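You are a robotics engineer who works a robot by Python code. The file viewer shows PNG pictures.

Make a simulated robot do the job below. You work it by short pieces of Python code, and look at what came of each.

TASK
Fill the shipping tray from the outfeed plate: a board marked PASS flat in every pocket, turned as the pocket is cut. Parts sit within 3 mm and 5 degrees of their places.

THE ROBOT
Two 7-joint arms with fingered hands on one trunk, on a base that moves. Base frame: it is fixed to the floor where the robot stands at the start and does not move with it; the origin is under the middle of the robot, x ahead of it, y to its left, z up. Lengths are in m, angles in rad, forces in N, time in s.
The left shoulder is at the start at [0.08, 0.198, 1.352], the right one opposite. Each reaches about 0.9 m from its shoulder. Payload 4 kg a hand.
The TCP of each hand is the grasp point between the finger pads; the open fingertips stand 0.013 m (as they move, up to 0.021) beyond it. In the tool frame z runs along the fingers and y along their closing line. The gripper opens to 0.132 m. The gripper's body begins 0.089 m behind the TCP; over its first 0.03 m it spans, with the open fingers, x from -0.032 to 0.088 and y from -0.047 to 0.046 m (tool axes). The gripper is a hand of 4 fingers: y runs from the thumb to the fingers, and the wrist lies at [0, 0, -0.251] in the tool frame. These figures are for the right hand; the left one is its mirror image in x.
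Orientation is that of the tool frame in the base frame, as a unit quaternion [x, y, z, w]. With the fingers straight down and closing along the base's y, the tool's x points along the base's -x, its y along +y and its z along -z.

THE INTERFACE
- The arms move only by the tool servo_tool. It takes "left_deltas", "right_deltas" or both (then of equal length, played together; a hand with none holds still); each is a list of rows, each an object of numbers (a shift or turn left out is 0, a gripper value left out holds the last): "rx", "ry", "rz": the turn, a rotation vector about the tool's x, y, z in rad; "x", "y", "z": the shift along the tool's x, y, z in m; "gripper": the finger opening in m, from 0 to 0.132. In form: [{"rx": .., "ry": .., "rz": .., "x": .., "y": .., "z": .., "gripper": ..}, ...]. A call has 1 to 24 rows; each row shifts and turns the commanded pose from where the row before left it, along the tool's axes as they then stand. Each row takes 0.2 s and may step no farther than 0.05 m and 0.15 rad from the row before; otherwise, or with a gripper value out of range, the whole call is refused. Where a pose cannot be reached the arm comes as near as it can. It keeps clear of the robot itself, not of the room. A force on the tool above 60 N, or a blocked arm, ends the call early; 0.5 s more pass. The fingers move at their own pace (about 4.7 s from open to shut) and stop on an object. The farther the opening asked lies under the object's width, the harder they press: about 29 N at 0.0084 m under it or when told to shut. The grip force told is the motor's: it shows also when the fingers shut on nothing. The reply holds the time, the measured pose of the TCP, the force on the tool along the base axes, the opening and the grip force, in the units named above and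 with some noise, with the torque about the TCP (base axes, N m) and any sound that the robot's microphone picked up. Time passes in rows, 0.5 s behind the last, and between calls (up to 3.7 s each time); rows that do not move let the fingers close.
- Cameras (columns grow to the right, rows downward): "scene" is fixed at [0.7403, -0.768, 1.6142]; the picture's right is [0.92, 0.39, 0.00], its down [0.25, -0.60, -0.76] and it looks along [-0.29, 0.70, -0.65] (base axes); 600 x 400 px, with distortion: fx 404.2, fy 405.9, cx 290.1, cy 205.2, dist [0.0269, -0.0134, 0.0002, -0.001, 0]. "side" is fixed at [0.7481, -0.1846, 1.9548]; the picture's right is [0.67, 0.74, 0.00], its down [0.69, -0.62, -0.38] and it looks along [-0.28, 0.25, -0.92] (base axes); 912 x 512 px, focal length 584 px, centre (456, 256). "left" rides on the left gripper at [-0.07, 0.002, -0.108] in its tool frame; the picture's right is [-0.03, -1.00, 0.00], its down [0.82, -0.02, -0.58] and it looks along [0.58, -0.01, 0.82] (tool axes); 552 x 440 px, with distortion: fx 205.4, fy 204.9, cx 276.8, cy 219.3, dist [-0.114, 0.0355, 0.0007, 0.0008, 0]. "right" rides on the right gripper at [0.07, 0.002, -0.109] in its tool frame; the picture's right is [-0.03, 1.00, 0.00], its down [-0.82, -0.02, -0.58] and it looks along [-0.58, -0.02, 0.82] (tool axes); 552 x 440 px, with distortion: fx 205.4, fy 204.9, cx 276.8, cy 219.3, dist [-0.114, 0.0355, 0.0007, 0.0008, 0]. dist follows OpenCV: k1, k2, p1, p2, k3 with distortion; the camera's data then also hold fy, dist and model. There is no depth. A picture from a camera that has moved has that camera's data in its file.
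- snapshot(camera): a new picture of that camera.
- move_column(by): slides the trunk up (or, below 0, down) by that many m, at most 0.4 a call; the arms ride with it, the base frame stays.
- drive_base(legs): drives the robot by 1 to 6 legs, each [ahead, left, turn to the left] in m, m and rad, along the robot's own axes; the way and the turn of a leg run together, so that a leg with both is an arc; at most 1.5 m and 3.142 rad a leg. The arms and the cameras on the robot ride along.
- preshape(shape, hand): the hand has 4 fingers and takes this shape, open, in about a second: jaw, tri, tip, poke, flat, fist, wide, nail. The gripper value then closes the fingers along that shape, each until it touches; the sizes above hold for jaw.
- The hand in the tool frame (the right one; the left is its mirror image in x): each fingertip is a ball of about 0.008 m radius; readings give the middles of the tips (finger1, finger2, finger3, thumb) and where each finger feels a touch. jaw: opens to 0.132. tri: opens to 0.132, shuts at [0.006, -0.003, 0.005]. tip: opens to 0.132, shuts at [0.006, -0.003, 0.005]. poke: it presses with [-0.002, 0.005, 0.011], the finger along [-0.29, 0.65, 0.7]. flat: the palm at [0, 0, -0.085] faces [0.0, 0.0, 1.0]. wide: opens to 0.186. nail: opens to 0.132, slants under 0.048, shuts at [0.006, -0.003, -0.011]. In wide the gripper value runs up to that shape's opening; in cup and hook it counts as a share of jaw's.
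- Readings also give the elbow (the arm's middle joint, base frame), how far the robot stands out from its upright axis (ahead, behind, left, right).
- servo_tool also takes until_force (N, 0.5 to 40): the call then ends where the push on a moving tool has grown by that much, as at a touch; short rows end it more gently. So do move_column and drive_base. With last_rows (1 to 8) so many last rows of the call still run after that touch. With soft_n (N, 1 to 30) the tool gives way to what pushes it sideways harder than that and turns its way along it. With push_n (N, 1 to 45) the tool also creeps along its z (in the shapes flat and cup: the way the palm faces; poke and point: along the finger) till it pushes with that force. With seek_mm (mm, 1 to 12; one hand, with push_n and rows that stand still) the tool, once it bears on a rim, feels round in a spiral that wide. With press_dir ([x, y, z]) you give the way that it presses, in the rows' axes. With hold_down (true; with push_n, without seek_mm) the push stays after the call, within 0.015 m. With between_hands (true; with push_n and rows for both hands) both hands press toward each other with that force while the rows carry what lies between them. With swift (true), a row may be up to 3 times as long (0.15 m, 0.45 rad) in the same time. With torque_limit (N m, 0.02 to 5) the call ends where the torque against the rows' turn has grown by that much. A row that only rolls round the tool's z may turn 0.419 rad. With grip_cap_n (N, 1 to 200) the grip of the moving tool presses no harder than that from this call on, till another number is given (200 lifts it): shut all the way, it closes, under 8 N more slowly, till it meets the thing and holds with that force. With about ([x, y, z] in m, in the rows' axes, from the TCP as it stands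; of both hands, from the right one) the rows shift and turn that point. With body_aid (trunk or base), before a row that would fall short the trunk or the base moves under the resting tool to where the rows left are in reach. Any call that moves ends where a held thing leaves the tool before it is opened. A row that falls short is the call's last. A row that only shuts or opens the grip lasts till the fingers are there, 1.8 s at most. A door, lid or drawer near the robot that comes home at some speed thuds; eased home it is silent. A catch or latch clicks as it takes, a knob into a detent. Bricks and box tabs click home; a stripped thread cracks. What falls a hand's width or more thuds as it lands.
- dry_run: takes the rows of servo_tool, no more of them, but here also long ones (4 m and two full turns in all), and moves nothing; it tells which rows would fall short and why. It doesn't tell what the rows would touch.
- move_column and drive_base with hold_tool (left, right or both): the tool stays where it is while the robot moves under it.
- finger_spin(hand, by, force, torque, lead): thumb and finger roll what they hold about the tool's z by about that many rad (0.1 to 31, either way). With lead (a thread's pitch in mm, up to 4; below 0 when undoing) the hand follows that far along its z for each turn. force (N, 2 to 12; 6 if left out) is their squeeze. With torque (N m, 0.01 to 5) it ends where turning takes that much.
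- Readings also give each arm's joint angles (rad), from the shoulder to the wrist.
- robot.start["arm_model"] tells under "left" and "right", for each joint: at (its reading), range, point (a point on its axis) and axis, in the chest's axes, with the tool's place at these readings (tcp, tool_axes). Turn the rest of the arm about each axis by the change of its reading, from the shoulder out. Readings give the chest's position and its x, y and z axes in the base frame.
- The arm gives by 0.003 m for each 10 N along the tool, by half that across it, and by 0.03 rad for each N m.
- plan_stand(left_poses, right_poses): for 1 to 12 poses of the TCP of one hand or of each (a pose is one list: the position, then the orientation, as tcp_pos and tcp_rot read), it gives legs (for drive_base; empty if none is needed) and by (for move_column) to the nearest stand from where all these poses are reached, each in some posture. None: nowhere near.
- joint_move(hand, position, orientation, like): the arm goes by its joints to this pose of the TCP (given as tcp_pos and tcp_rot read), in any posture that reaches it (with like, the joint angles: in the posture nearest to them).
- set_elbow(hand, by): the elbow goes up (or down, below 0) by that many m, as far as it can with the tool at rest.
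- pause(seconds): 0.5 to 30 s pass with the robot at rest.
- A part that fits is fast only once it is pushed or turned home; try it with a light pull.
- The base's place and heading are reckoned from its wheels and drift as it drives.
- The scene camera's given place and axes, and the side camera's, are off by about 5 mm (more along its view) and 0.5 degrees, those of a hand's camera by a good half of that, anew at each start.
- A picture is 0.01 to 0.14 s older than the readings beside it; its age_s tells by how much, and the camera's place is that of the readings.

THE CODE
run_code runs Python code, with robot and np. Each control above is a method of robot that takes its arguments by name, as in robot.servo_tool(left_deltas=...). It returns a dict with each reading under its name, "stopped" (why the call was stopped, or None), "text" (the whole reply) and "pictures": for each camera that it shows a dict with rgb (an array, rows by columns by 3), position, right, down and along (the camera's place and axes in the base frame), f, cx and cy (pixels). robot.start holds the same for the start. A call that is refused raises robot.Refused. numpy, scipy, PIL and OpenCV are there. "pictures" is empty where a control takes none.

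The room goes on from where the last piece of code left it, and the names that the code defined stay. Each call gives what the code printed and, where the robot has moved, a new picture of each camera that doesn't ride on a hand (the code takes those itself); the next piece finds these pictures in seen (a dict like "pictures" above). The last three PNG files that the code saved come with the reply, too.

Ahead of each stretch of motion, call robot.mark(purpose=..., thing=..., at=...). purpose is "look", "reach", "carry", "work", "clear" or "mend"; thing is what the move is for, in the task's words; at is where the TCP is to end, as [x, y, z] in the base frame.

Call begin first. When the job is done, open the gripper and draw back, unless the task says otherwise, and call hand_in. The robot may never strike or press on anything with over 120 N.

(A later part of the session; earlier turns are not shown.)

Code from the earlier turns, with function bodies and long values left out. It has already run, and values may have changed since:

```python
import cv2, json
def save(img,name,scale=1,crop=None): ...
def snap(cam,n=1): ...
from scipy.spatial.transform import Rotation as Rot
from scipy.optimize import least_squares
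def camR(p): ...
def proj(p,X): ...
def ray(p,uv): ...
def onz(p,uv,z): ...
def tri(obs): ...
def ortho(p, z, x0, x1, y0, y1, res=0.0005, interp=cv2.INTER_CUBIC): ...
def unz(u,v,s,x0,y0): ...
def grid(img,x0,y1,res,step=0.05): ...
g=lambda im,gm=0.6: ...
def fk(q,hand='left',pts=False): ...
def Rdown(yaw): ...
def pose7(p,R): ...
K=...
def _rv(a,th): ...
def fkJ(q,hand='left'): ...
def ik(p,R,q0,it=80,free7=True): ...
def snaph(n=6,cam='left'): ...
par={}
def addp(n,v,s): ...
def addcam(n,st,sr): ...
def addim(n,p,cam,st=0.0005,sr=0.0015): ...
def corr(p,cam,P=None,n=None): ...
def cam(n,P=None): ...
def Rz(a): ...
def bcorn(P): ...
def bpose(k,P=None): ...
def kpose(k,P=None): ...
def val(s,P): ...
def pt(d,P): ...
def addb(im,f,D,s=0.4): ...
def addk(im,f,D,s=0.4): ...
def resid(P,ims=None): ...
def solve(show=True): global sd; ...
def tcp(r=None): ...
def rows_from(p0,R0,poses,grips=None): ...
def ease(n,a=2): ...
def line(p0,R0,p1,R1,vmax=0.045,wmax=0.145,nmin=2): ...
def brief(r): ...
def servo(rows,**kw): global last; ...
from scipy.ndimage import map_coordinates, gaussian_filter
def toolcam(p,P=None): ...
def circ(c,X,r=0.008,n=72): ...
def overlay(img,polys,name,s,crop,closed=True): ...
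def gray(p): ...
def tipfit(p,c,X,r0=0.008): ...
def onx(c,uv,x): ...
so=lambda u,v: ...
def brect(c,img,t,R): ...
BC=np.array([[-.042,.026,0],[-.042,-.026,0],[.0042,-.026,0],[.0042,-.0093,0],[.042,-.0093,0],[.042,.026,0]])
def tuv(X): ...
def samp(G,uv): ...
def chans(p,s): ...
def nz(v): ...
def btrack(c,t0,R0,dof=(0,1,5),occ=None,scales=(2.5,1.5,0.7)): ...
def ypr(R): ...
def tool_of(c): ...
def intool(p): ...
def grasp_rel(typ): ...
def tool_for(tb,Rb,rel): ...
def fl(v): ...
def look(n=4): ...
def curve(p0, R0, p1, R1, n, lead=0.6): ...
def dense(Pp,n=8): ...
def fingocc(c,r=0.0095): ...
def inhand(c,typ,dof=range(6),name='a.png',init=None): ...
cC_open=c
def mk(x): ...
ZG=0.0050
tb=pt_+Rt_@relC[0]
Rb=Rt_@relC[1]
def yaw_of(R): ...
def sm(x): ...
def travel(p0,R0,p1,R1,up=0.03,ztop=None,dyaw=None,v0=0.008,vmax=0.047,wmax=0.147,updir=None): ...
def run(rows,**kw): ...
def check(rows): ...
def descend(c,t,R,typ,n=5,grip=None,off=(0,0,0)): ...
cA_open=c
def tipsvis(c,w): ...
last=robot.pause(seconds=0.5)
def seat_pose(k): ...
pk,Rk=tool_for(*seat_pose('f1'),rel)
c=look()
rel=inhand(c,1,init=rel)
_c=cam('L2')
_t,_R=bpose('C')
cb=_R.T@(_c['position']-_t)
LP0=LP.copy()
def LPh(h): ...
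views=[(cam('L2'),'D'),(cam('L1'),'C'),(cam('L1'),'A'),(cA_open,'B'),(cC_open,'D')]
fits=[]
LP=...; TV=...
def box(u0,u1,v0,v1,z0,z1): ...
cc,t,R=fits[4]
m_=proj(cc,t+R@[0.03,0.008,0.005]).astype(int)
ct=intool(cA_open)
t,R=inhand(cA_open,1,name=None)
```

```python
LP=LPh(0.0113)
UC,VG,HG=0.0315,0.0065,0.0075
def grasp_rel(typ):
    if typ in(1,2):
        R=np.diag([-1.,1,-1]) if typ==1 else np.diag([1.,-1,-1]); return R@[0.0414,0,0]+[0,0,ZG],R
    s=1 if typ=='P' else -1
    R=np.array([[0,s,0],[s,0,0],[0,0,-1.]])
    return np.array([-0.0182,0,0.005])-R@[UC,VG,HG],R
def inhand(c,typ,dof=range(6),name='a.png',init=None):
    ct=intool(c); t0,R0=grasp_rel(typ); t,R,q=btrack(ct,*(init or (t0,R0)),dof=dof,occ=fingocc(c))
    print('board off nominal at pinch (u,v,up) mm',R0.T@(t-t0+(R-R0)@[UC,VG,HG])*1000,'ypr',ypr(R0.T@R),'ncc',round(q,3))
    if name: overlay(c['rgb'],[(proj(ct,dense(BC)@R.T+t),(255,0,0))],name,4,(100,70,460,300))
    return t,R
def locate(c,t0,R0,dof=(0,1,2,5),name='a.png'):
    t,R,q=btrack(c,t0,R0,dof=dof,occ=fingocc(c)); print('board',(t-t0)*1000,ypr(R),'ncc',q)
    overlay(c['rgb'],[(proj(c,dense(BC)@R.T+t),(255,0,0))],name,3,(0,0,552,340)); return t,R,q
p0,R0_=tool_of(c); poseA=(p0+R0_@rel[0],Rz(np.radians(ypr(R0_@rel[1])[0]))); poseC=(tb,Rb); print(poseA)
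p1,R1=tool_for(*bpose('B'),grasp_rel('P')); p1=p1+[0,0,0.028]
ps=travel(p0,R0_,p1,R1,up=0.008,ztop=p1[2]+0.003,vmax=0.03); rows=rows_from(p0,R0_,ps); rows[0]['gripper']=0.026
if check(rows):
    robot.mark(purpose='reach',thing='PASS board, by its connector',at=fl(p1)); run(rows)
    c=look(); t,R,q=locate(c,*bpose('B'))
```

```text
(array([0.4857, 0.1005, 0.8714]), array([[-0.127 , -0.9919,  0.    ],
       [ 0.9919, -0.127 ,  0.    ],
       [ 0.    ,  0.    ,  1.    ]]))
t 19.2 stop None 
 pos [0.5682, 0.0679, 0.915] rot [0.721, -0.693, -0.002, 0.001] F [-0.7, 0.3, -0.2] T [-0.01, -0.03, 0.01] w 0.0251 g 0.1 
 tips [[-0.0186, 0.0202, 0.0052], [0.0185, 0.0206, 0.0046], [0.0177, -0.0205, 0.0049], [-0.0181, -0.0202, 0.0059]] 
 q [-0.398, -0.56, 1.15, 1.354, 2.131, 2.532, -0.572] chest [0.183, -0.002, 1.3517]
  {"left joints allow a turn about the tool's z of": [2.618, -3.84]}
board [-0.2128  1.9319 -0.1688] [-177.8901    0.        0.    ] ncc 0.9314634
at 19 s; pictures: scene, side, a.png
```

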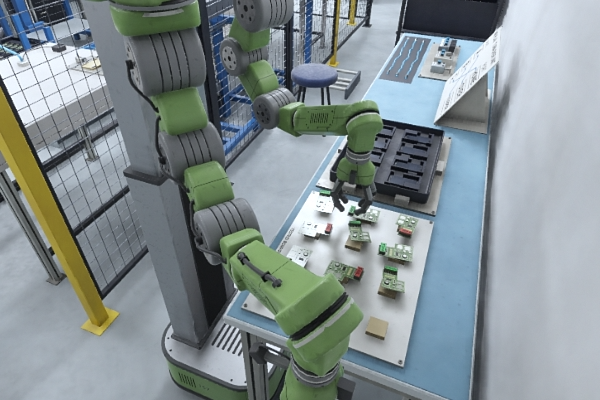

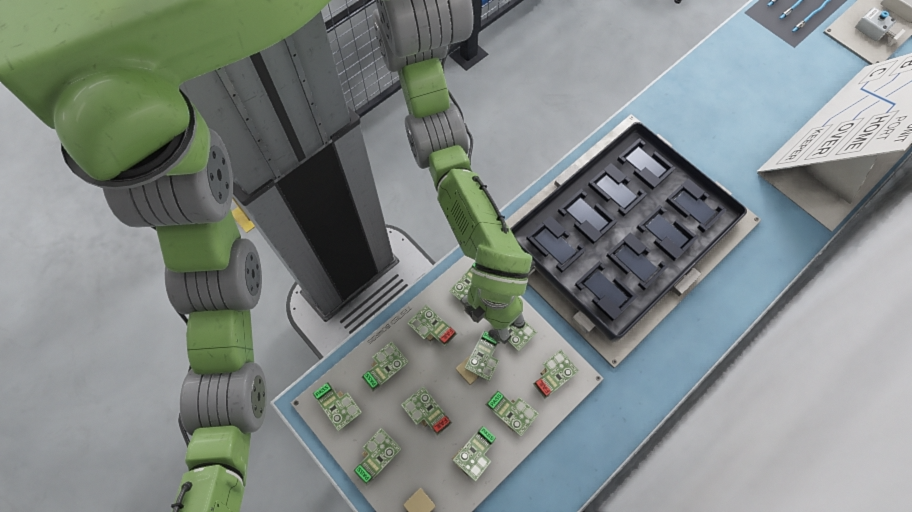

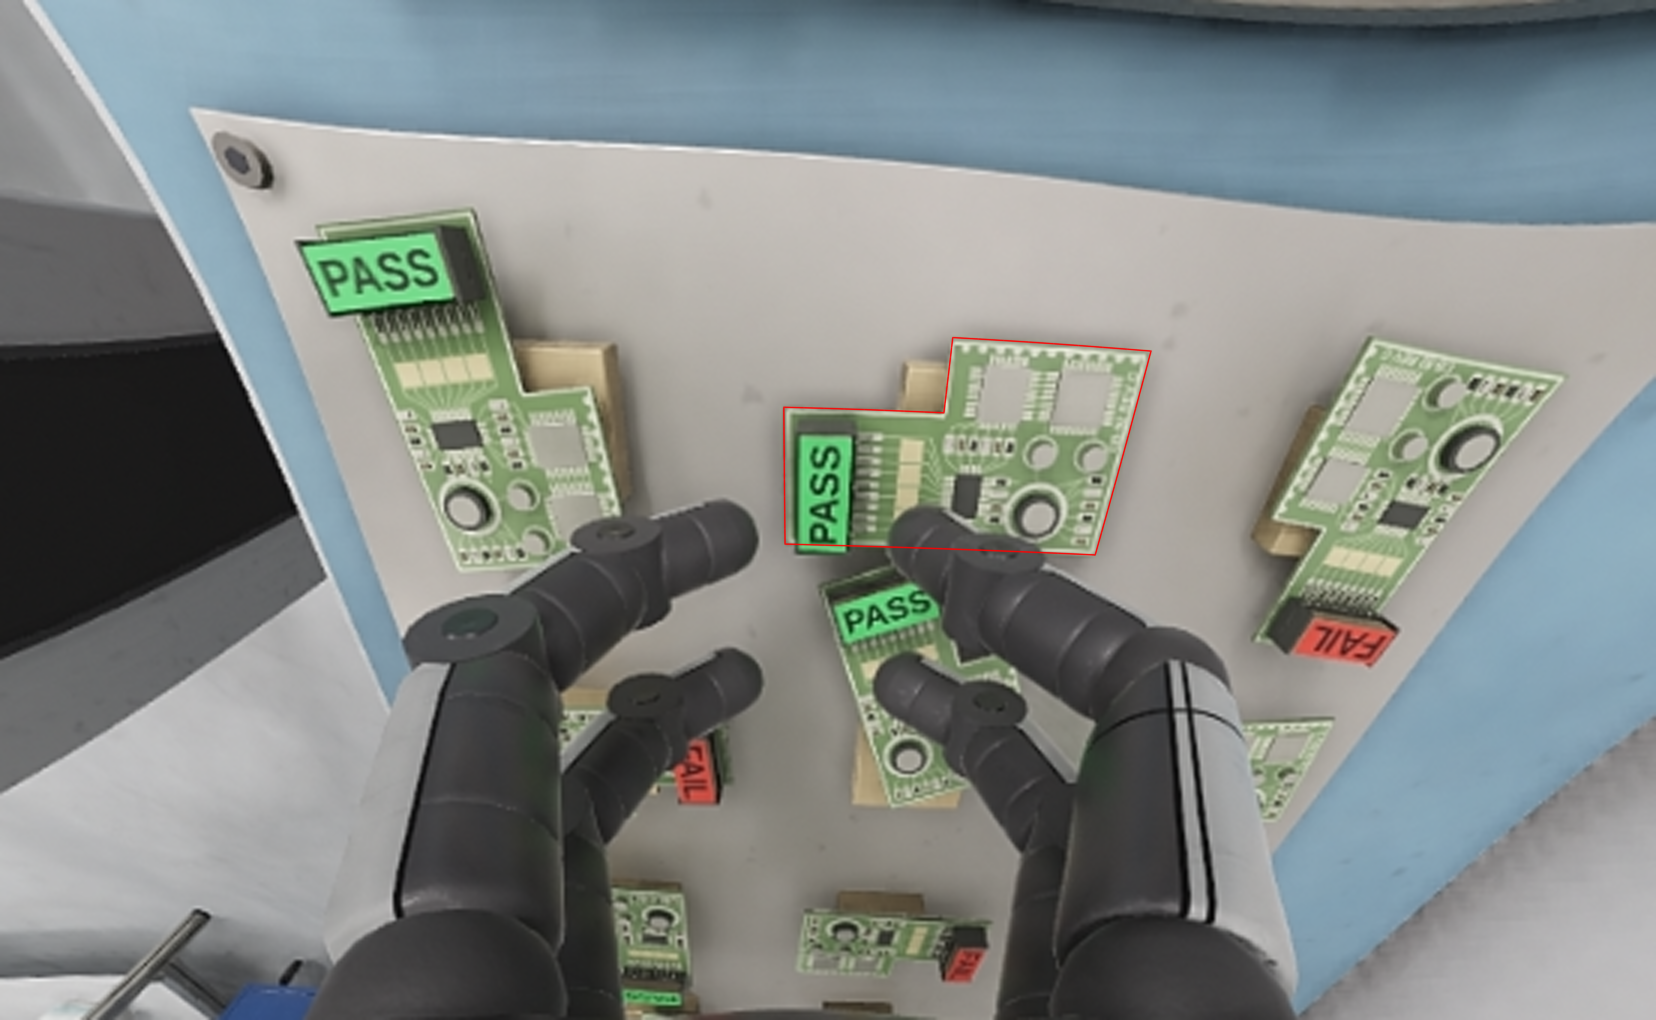

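```python
tB,RB=t,R
tC,RC,q=btrack(c,*poseC,dof=(0,1,2),occ=fingocc(c)); print((tC-poseC[0])*1000,q)
def boxdist(X,t,R,lo_,hi_):
    x=(X-t)@R; return np.linalg.norm(np.maximum(0,np.maximum(np.array(lo_)-x,x-np.array(hi_))),axis=-1)
def boarddist(X,t,R):
    return np.minimum.reduce([boxdist(X,t,R,[.0245,-.007,0],[.0385,.0235,.0113]),boxdist(X,t,R,[-.042,-.0093,-.0016],[.042,.026,0]),boxdist(X,t,R,[-.042,-.026,-.0016],[.0042,.026,0.002])])
PIN=np.array([-0.0182,0,0.005])
def grasp_rel(typ):
    if typ in(1,2):
        R=np.diag([-1.,1,-1]) if typ==1 else np.diag([1.,-1,-1]); return R@[0.0414,0,0]+[0,0,ZG],R
    s=1 if typ[0]=='P' else -1; lean=np.radians(float(typ[1:] or 0))
    R=Rot.from_euler('y',-lean).as_matrix()@np.array([[0,s,0],[s,0,0],[0,0,-1.]])
    return PIN-R@[UC,VG,HG],R
for typ in('P0','P8','P12'):
    p1,R1=tool_for(tB,RB,grasp_rel(typ))
    X=np.array([[0.018,y,0.005] for y in np.linspace(-0.021,0.021,15)])@R1.T+p1
    print(typ,p1,X[0],boarddist(X,tC,RC).min()-0.008)
```

```text
[ 0.1739  0.3422 -1.2266] 0.9067263
P0 [0.5682 0.0712 0.8838] [0.5898 0.054  0.8788] -0.0012771774322696047
P8 [0.5681 0.0721 0.8862] [0.5898 0.0543 0.8838] 0.003715365728742653
P12 [0.5681 0.0726 0.8874] [0.5898 0.0548 0.8863] 0.006239222289869123
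at 19 s; pictures: none, as the robot has not moved
```

```python
typ='P8'
rows,p1=descend(c,tB,RB,typ,off=(0,0,-0.0003))
robot.mark(purpose='reach',thing='PASS board, by its connector',at=fl(p1)); servo(rows)
c=look(); rel=inhand(c,typ); tipsvis(c,0.026)
```

```text
t 20.5 stop None 
 pos [0.5694, 0.0725, 0.891] rot [0.718, -0.693, 0.051, 0.046] F [0.7, -0.1, 5.9] T [0.12, -0.14, 0.0] w 0.0256 g 0.1 
 tips [[-0.0186, 0.0202, 0.0052], [0.0185, 0.0206, 0.0046], [0.0177, -0.0205, 0.0049], [-0.0176, -0.0202, 0.0049]] 
 q [-0.284, -0.545, 0.986, 1.475, 2.389, 2.372, -0.525] chest [0.1832, -0.0019, 1.3523]
  {'left_touch': [None, None, None, [-0.0234, -0.0226, 0.0141]], "left joints allow a turn about the tool's z of": [2.618, -3.84]}
board off nominal at pinch (u,v,up) mm [ 0.9515  0.9888 -2.4027] ypr [0.2639 0.2563 0.5434] ncc 0.876
tips seen [[-18.2, 21.0, 5.0], [18.1, 21.2, 5.0], [15.2, -20.0, 5.0], [-18.7, -18.4, 5.0]]
at 21 s; pictures: scene, side, a.png
```

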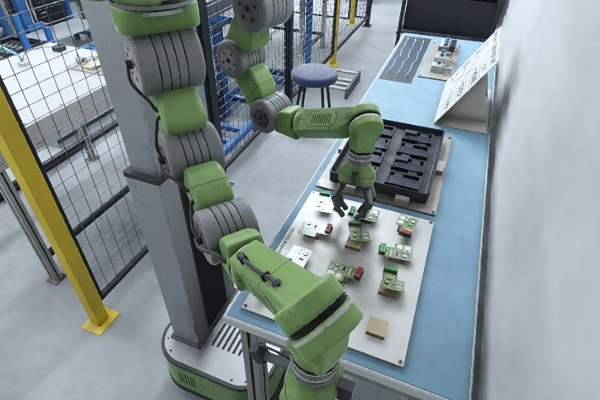

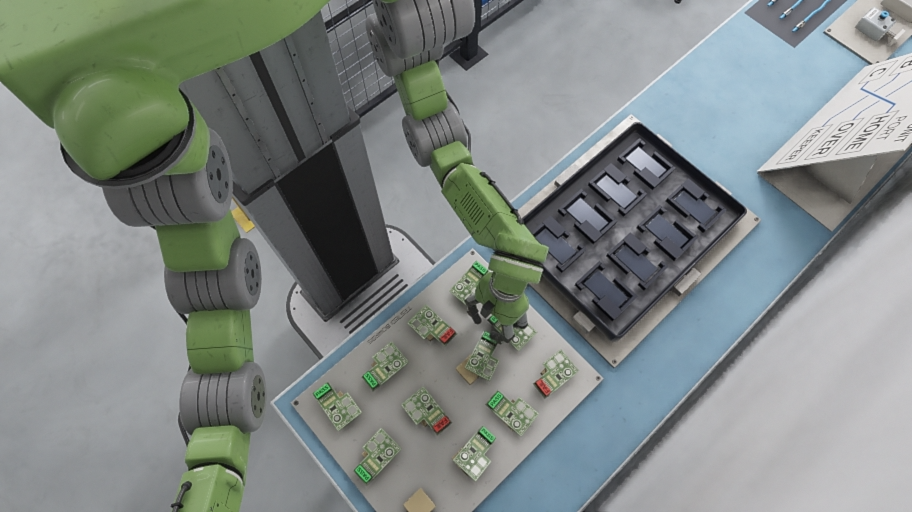

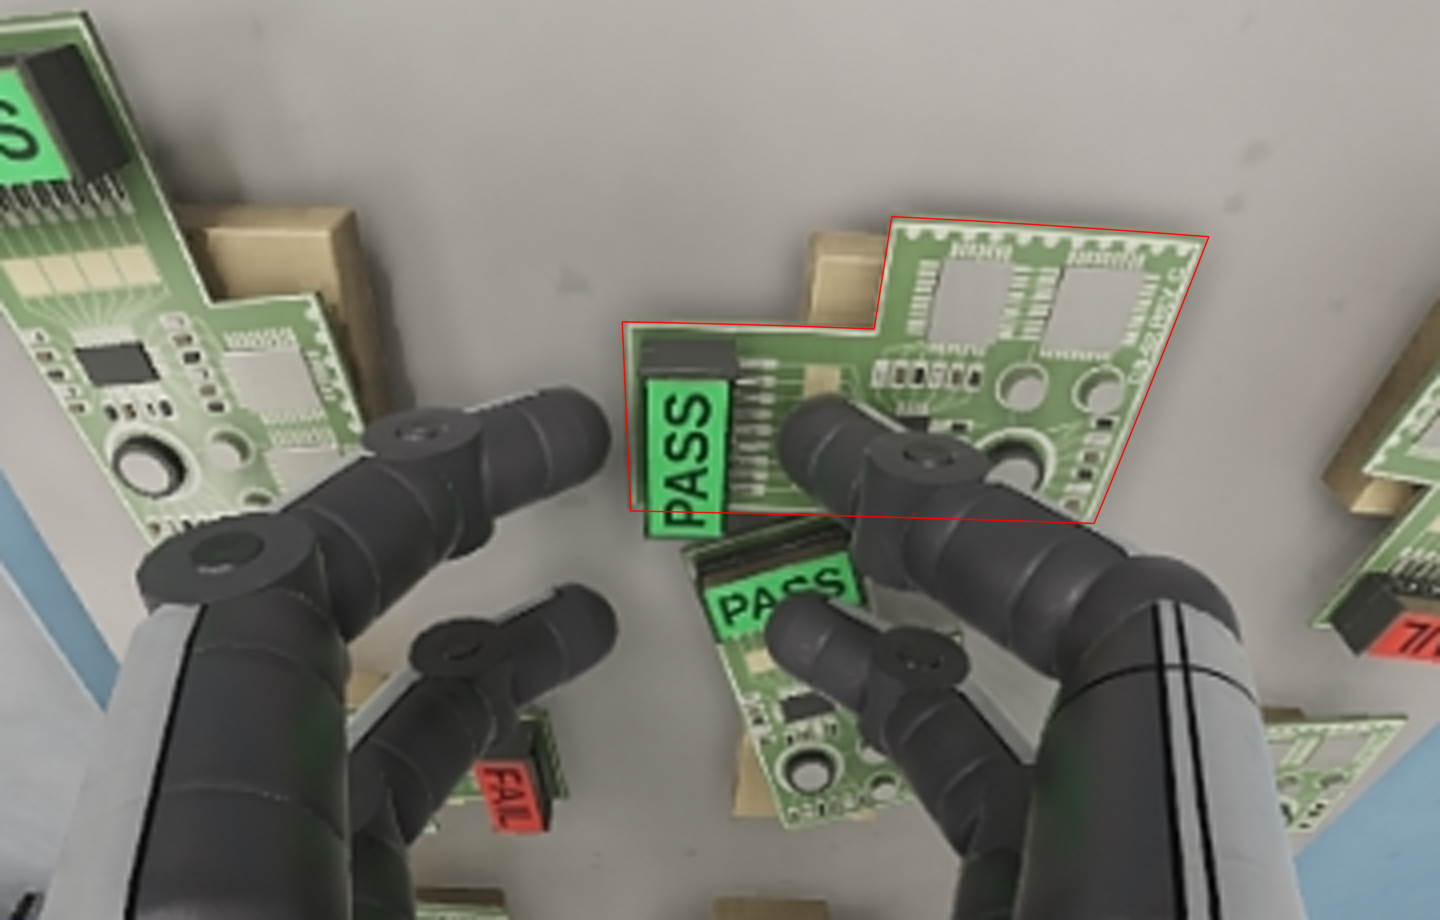

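```python
print('touch in board frame',rel[1].T@(np.array(last['left_touch'][3])-rel[0]))
r=servo([{'z':-0.0017,'y':0.0005},{'gripper':0.004},{},{}],grip_cap_n=4)
c=look(); rel=inhand(c,typ,init=rel)
def touches(rel):
    for x in last.get('left_touch',[]):
        if x: print(' touch in board frame',rel[1].T@(np.array(x)-rel[0])*1000)
touches(rel)
```

```text
touch in board frame [0.008  0.0017 0.0001]
t 22.1 stop None 
 pos [0.5683, 0.0723, 0.8915] rot [0.718, -0.692, 0.051, 0.049] F [0.1, -0.2, 1.9] T [0.07, -0.05, -0.02] w 0.0105 g 3.7 
 tips [[-0.0184, 0.0139, 0.0048], [0.0184, 0.0072, 0.0028], [0.0182, -0.0072, 0.0031], [-0.0185, -0.0124, 0.0047]] 
 q [-0.284, -0.55, 0.99, 1.477, 2.386, 2.377, -0.529] chest [0.1836, -0.0018, 1.3522]
  {'left_mean force': [0.1, 0.37, 2.14], 'left_touch': [[-0.0192, 0.0082, 0.0053], None, None, [-0.0205, -0.0102, 0.0088]], 'right_mean force': [-0.02, 0.06, 0.08], "left joints allow a turn about the tool's z of": [2.618, -3.84]}
board off nominal at pinch (u,v,up) mm [ 0.7284  1.2033 -2.3684] ypr [0.69   0.7923 0.6315] ncc 0.876
 touch in board frame [38.9177  4.2809  9.5595]
 touch in board frame [20.5616  3.6593  5.665 ]
at 22 s; pictures: scene, side, a.png
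```

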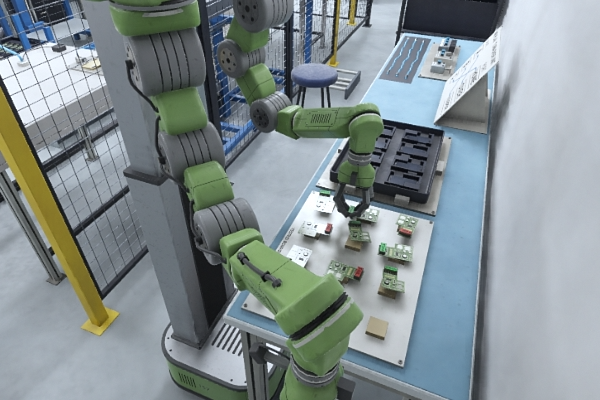

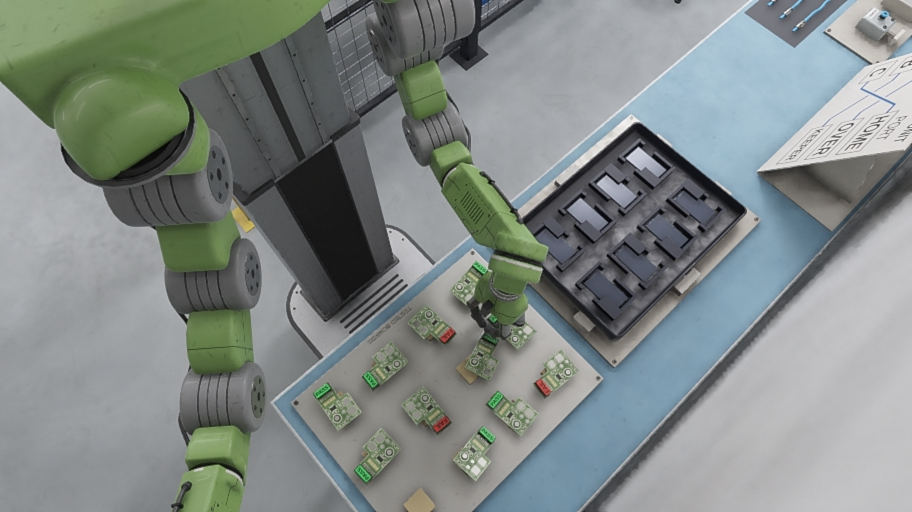

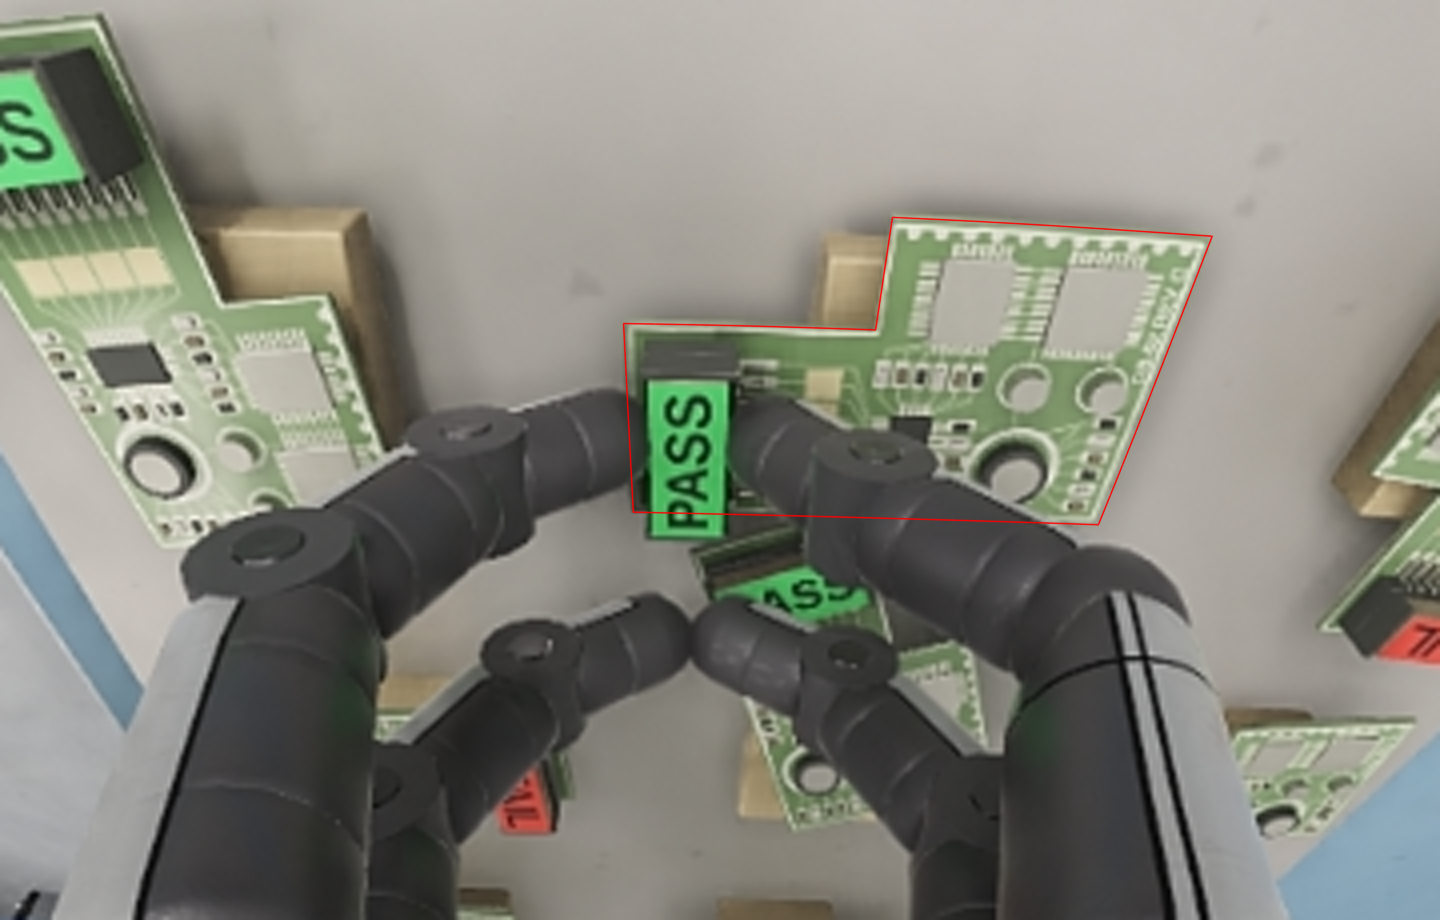

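```python
def wrows(R,ds): return [dict(zip('xyz',fl(R.T@np.array(d)))) for d in ds]
pk,Rk=tool_for(*seat_pose('n1'),rel)
robot.mark(purpose='carry',thing='PASS board to its tray pocket',at=fl(pk+[0,0,0.007]))
r=servo(wrows(tool_of(c)[1],[[0,0,0.002],[0,0,0.003]]))
c=look(); rel=inhand(c,typ,init=rel); touches(rel)
```

```text
t 23.0 stop None 
 pos [0.5679, 0.0723, 0.8954] rot [0.718, -0.692, 0.051, 0.05] F [0.5, 0.6, -0.1] T [0.0, -0.01, 0.0] w 0.01 g 3.1 
 tips [[-0.0184, 0.0139, 0.0048], [0.0184, 0.0072, 0.0028], [0.0182, -0.0072, 0.0031], [-0.0185, -0.0132, 0.0042]] 
 q [-0.284, -0.553, 1.004, 1.475, 2.375, 2.395, -0.539] chest [0.1835, -0.0015, 1.3512]
  {'left_touch': [[-0.0183, 0.0088, 0.0052], None, None, [-0.0176, -0.0066, 0.0047]], "left joints allow a turn about the tool's z of": [2.618, -3.84]}
board off nominal at pinch (u,v,up) mm [ 0.3335  1.1142 -2.4515] ypr [ 0.328  -0.9895  0.7565] ncc 0.886
 touch in board frame [39.997   5.2939  9.6092]
 touch in board frame [24.6134  6.0169 10.4581]
at 23 s; pictures: scene, side, a.png
```

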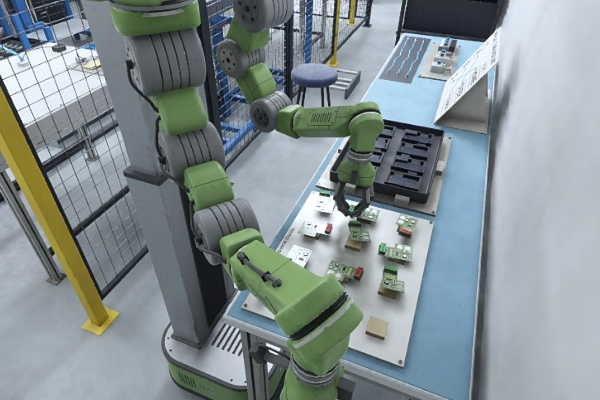

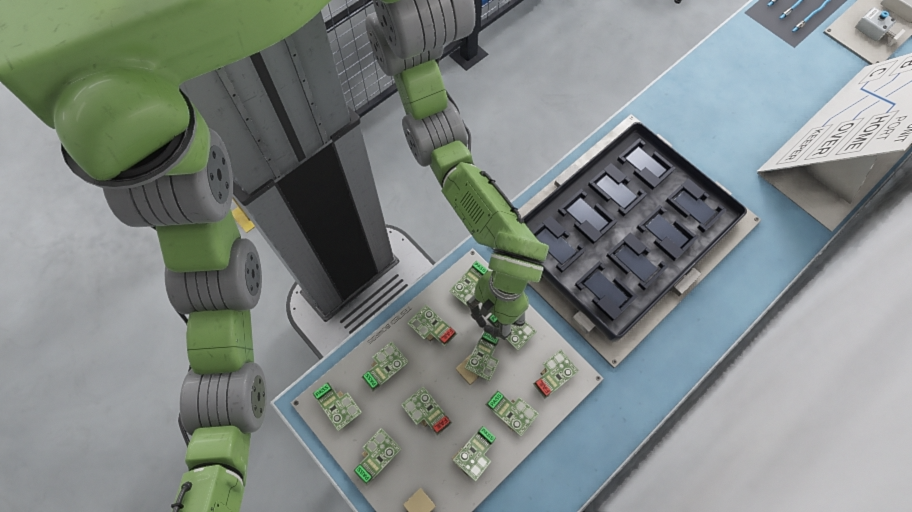

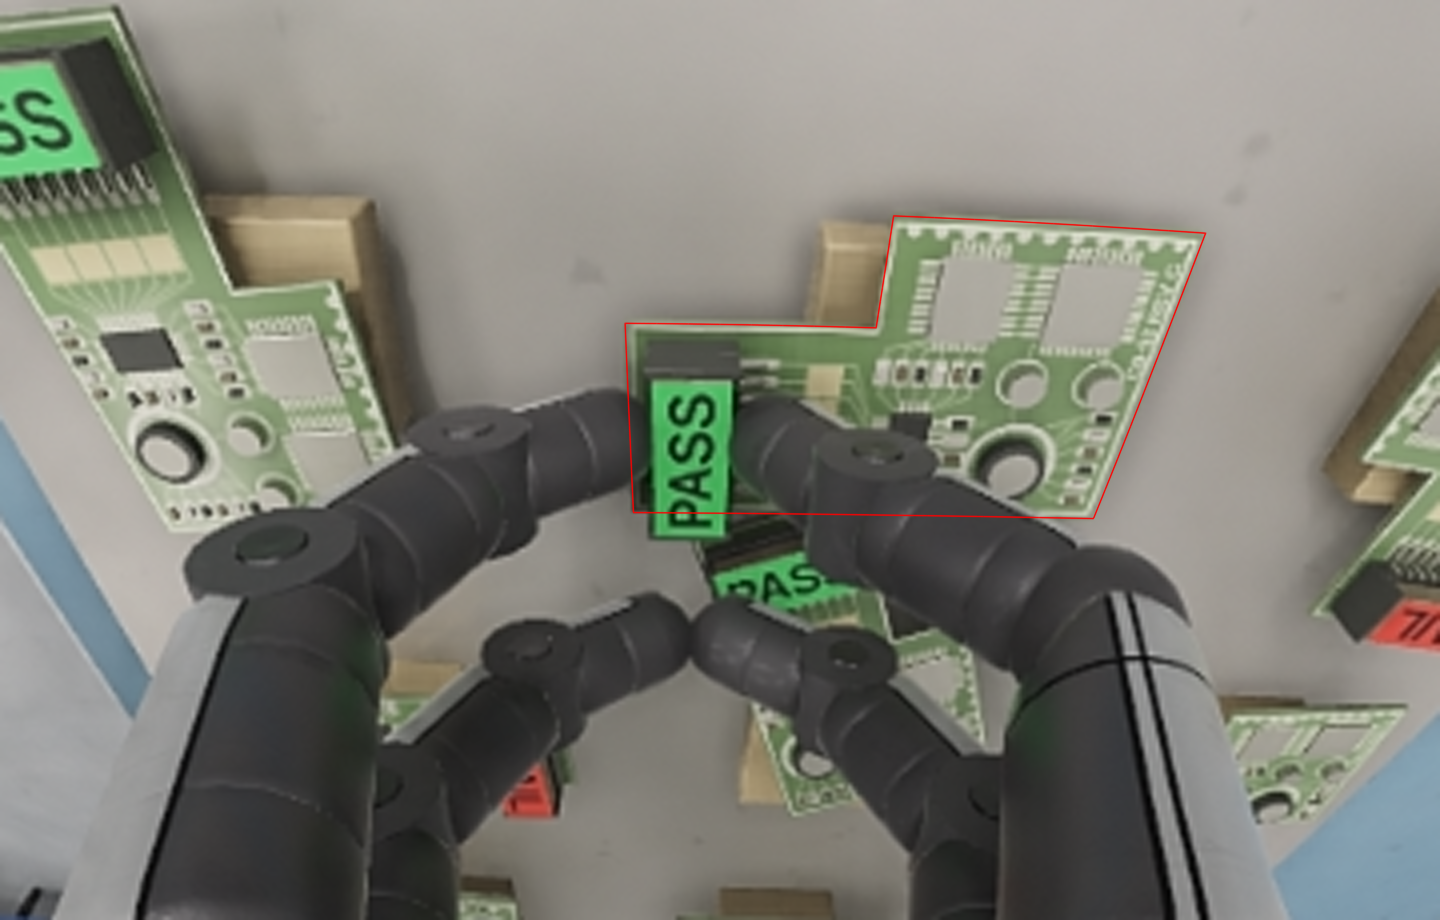

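```python
last=robot.pause(seconds=1.0); brief(last)
c=look(); rel=inhand(c,typ,init=rel); touches(rel)
```

```text
t 24.0 stop None 
 pos [0.568, 0.0724, 0.8953] rot [0.718, -0.692, 0.051, 0.05] F [1.2, -0.8, -0.1] T [-0.02, 0.01, -0.01] w 0.0099 g 2.9 
 tips [[-0.0184, 0.0139, 0.0048], [0.0179, 0.0084, 0.0041], [0.0172, -0.0079, 0.0033], [-0.0185, -0.0132, 0.0042]] 
 q [-0.284, -0.553, 1.004, 1.475, 2.375, 2.395, -0.539] chest [0.1836, -0.0014, 1.3512]
  {'left_mean force': [0.11, 0.08, -0.46], 'left_touch': [[-0.0179, 0.0066, 0.005], None, None, [-0.0182, -0.007, 0.0051]], 'right_mean force': [-0.1, -0.1, 0.06]}
board off nominal at pinch (u,v,up) mm [ 0.1629  1.194  -2.5862] ypr [ 0.1336 -2.6474  0.72  ] ncc 0.878
 touch in board frame [38.0495  5.6174  9.8391]
 touch in board frame [24.4569  5.372  10.3298]
at 24 s; pictures: scene, side, a.png
```

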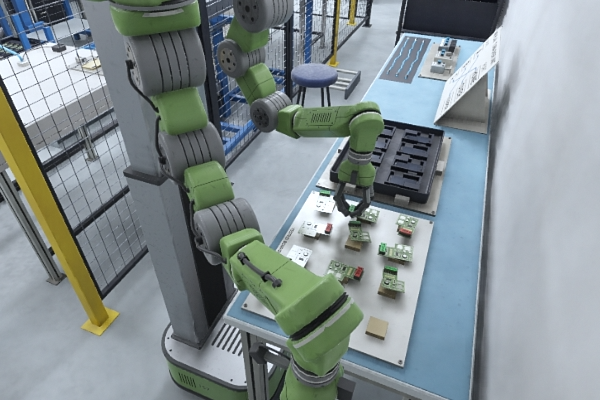

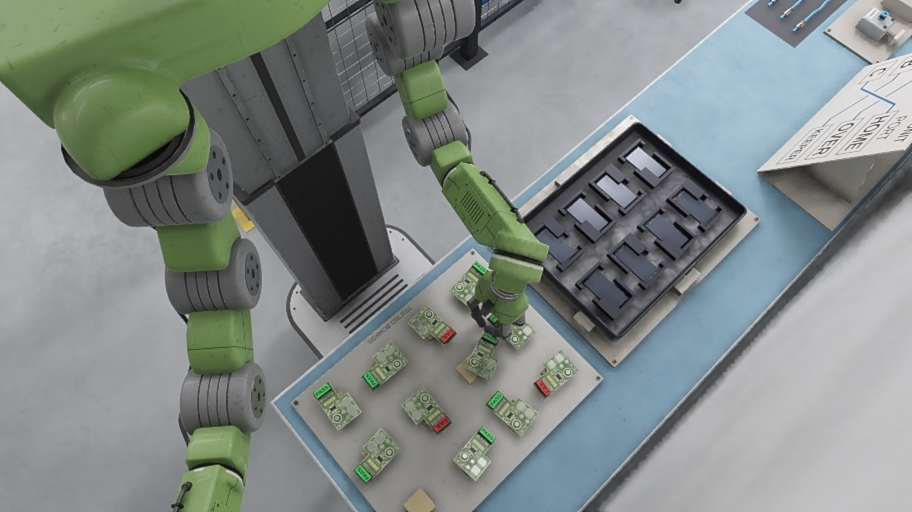

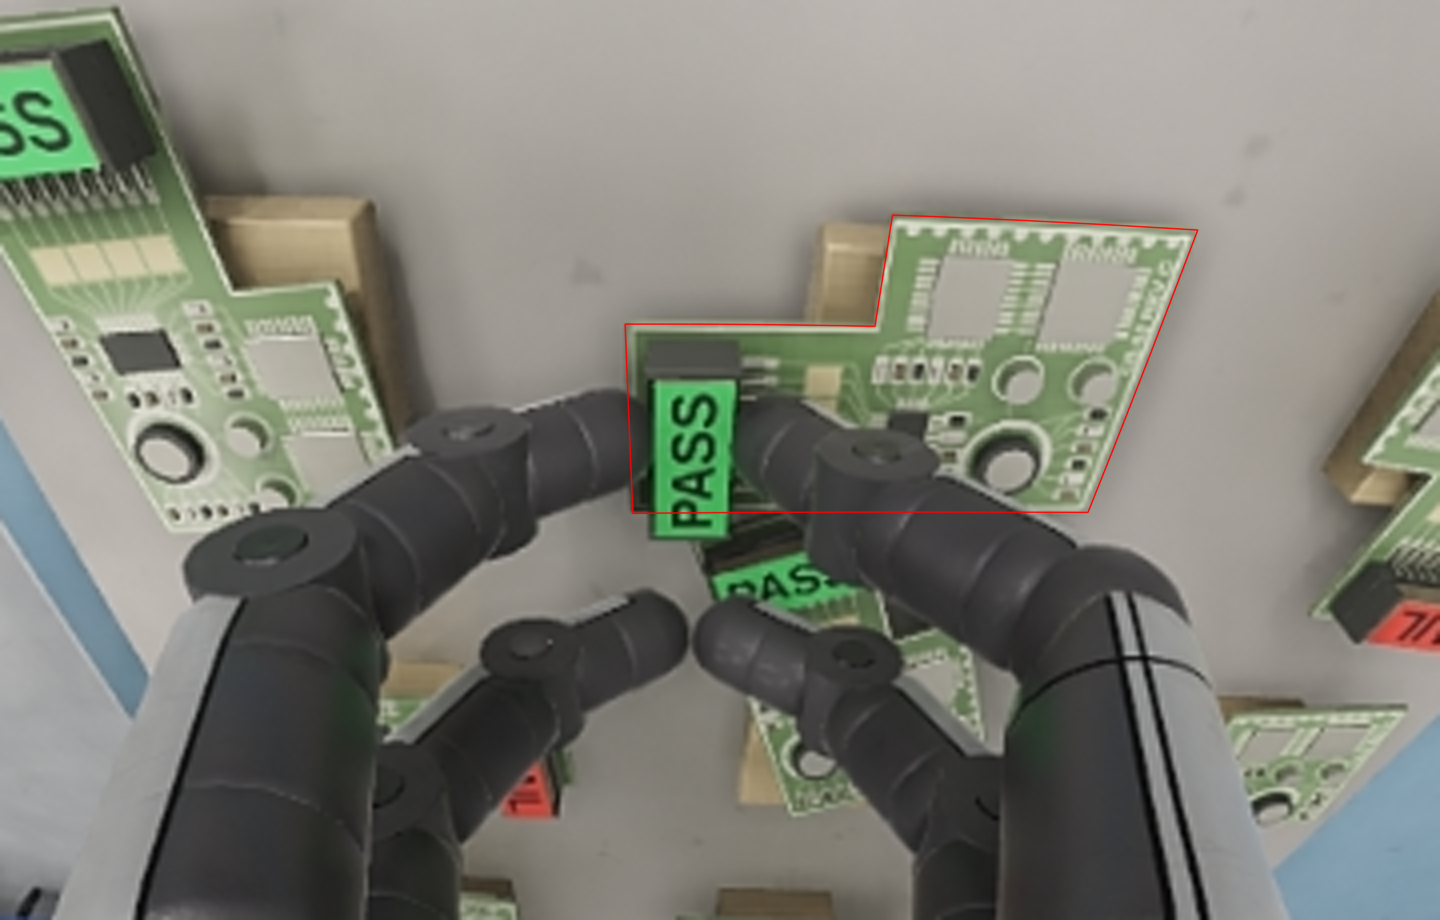

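```python
VG=0.0055; HG=0.0081
def grasp_rel(typ):
    # typ: (side, lean about the pinch line, slant of the pinch line), degrees
    s=1 if typ[0]=='P' else -1
    R=Rot.from_euler('y',-typ[1],degrees=True).as_matrix()@np.array([[0,s,0],[s,0,0],[0,0,-1.]])@Rot.from_euler('y',-typ[2],degrees=True).as_matrix()
    return PIN-R@[UC,VG,HG],R
for typ in(('P',0,8),('P',3,8),('P',5,8)):
    p1,R1=tool_for(tB,RB,grasp_rel(typ))
    act=np.array([[-.018,.0135,.005],[-.018,-.0135,.005]])@R1.T+p1
    X=np.array([[0.018+dx,s*(y+0.0015),z+0.0093] for y,z in((0.019,0.005),(0.013,0.0045),(0.0075,0.0035)) for s in(1,-1) for dx in(-.0055,0,.0055)])@R1.T+p1
    print(typ,((act-tB)@RB*1000).round(1).tolist(),'idle nails to leaning board',boarddist(X,tC,RC).min())
# ---- pocket tracker
def pocket_boxes(P):
    a,b,ai,bi,g0,g1,zf,zt=[P[k] for k in 'ao bo ai bi g0 g1 zf zt'.split()]
    return np.array([[-a,-b,zf,-ai,b,zt],[ai,-b,zf,a,b,zt],[-a,bi,zf,g0,b,zt],[-a,-b,zf,g0,-bi,zt],[g1,bi,zf,a,b,zt],[g1,-b,zf,a,-bi,zt],[P['ku'],-b,zf,a,P['kv'],zt],[-P['sa'],-P['sb'],zf,P['sa'],P['sb'],P['zs']]])
filled=set()
def cast(o,d,objs):
    best=np.full(len(d),np.inf); lab=np.zeros(len(d),int)   # 0 floor, 1 top, 2 side, 3 other
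    for t,R,bx,kind in objs:
        ol=R.T@(o-t); dl=d@R; dl=np.where(np.abs(dl)<1e-9,1e-9,dl)
        for b in bx:
            t1=(b[:3]-ol)/dl; t2=(b[3:]-ol)/dl; tn=np.minimum(t1,t2); tf=np.maximum(t1,t2).min(1); ax=tn.argmax(1); tn=tn.max(1)
            h=(tn<tf)&(tn>0)&(tn<best-1e-7); best[h]=tn[h]; lab[h]=np.where(ax[h]==2,1,2) if kind=='k' else 3
    return best,lab
BB=np.array([[.023,-.0085,0,.040,.025,.0125],[-.0435,-.0108,-.003,.0435,.0275,0.001],[-.0435,-.0275,-.003,.0057,.0275,0.001]])
def tray_edges(c,held=None,maxd=0.16):
    bx=pocket_boxes(par); objs=[(*kpose(k),bx,'k') for k in K]
    objs+=[(*seat_pose(k),BB+np.array([-1,-1,0,1,1,0])*0.001,'o') for k in filled]
    objs.append((np.array([par['tx'],par['ty'],0]),Rz(par['tyaw']),np.array([[-.16,-.21,.85,-.139,.21,.897],[.139,-.21,.85,.16,.21,.897],[-.16,-.21,.85,.16,-.189,.897],[-.16,.189,.85,.16,.21,.897]]),'o'))
    pt_,Rt_=tool_of(c)
    if held: objs.append((pt_+Rt_@held[0],Rt_@held[1],BB,'o'))
    X=[];E=[];ID=[]
    for k in K:
        t,R=kpose(k)
        for bi_,b in enumerate(bx):
            for ax in range(3):
                o1,o2=[a for a in range(3) if a!=ax]; n=max(2,int((b[3+ax]-b[ax])/0.002))
                for i in(0,1):
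                    for j in(0,1):
                        if ax!=2 and j==0: continue
                        f=np.zeros((n,3)); f[:,ax]=(np.arange(n)+0.5)/n; f[:,o1]=i; f[:,o2]=j
                        X.append((b[:3]+f*(b[3:]-b[:3]))@R.T+t); E.append(np.tile(R[:,ax],(n,1))); ID.append(np.c_[[list(K).index(k)]*n,[bi_]*n,f])
    X=np.vstack(X);E=np.vstack(E);ID=np.vstack(ID)
    cc=(X-c['position'])@camR(c).T; ok=(cc[:,2]>0.03)&(np.hypot(cc[:,0],cc[:,1])<1.7*cc[:,2])&(np.linalg.norm((X-pt_)[:,:2],axis=1)<maxd); X,E,ID=X[ok],E[ok],ID[ok]
    uv=proj(c,X); tg=proj(c,X+E*0.0005)-uv; nn=np.stack([-tg[:,1],tg[:,0]],1); nn/=np.linalg.norm(nn,axis=1,keepdims=True)
    ok=(uv[:,0]>6)&(uv[:,0]<545)&(uv[:,1]>6)&(uv[:,1]<330); ok&=samp(cv2.dilate(fingocc(c).astype(np.uint8),np.ones((7,7),np.uint8)).astype(np.float32),uv)<0.01
    X,uv,nn,ID=X[ok],uv[ok],nn[ok],ID[ok]
    d=X-c['position']; D=np.linalg.norm(d,axis=1); ok=cast(c['position'],d/D[:,None],objs)[0]>D-0.0003
    l=[cast(c['position'],ray(c,uv+s*nn),objs)[1] for s in(-2.2,-0.3,0.3,2.2)]
    ok&=(l[0]==l[1])&(l[2]==l[3])&(l[1]<3)&(l[2]<3)&((l[1]==2)!=(l[2]==2))
    nn=nn*np.where(l[1]==2,1,-1)[:,None]   # points from dark side face to the bright face
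    return X[ok],nn[ok],ID[ok]
def ktrack(c,k,held=None,name='a.png',rng=0.008,x0=None):
    X,nn,ID=tray_edges(c,held); G=np.log(gray(c)+8); tk,Rk=seat_pose(k)
    mv=lambda x,X:(X-tk)@Rot.from_rotvec(x[3:]).as_matrix().T+tk+x[:3]
    Gs=gaussian_filter(G,1.3); best=(-9,None)
    for dz in(-0.003,0,0.003):
        for dx in np.arange(-rng,rng+1e-6,0.001):
            for dy in np.arange(-rng,rng+1e-6,0.001):
                uv=proj(c,X+[dx,dy,dz]); s=np.clip(samp(Gs,uv+1.5*nn)-samp(Gs,uv-1.5*nn),-0.3,0.3).mean()
                if s>best[0]: best=(s,np.array([dx,dy,dz,0,0,0]))
    x=best[1]; Gs=gaussian_filter(gray(c),0.6)
    for w in(3,2,1.5):
        c2=dict(c); Rm=Rot.from_rotvec(x[3:]).as_matrix(); c2['position']=Rm.T@(c['position']-tk-x[:3])+tk; c2['right'],c2['down'],c2['along']=camR(c)@Rm
        X,nn,ID=tray_edges(c2,held)
        uv=proj(c,mv(x,X)); ss=np.arange(-w,w+0.01,0.1); pr=np.stack([samp(Gs,uv+(s+0.6)*nn)-samp(Gs,uv+(s-0.6)*nn) for s in ss],1)
        i=pr.argmax(1); ok=(pr.max(1)>5)&(i>0)&(i<len(ss)-1); mu=(uv+ss[i][:,None]*nn)[ok]; Xo=X[ok]; no=nn[ok]
        wt=1/(1+(np.linalg.norm((Xo-tk)[:,:2],axis=1)/0.1)**2)
        r=least_squares(lambda x:np.r_[wt*((proj(c,mv(x,Xo))-mu)*no).sum(1),x[3:5]/0.02],x,loss='soft_l1',f_scale=0.4,x_scale=[.001]*3+[.01]*3); x=r.x
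    t=tk+x[:3]; R=Rot.from_rotvec(x[3:]).as_matrix()@Rk
    print('pocket',k,'shift mm',x[:3]*1000,'turn deg',np.degrees(x[3:]),'n',ok.sum(),'/',len(ok),'res px %.2f'%np.sqrt(np.mean(r.fun**2)))
    c['edges']=(ID[ok],mu,no,x,k)
    if name:
        pl=[(np.array([m-0.4*n,m+0.4*n]),(0,255,255)) for m,n in zip(mu,no)]
        for b in pocket_boxes(par):
            q=np.array([[b[0],b[1],b[5]],[b[3],b[1],b[5]],[b[3],b[4],b[5]],[b[0],b[4],b[5]]])-[0,0,tk[2]]; pl.append((proj(c,dense(q)@R.T+t),(255,255,0)))
        if held: pl.append((proj(intool(c),dense(BC)@held[1].T+held[0]),(255,0,0)))
        overlay(g(c['rgb'],0.75),pl,name,3,(0,0,552,340))
    return t,R
cl=cam('L1'); ktrack(cl,'n1');
```

```text
('P', 0, 8) [[44.9, 5.7, 6.2], [18.1, 5.7, 10.0]] idle nails to leaning board 0.0
('P', 3, 8) [[44.9, 5.7, 6.2], [18.1, 5.7, 10.0]] idle nails to leaning board 0.00195608302850951
('P', 5, 8) [[44.9, 5.7, 6.2], [18.1, 5.7, 10.0]] idle nails to leaning board 0.0033324757205366543
pocket n1 shift mm [ 0.0398  0.0838 -3.0567] turn deg [-4.225   0.0868  0.0238] n 158 / 165 res px 0.42
at 24 s; pictures: a.png
```

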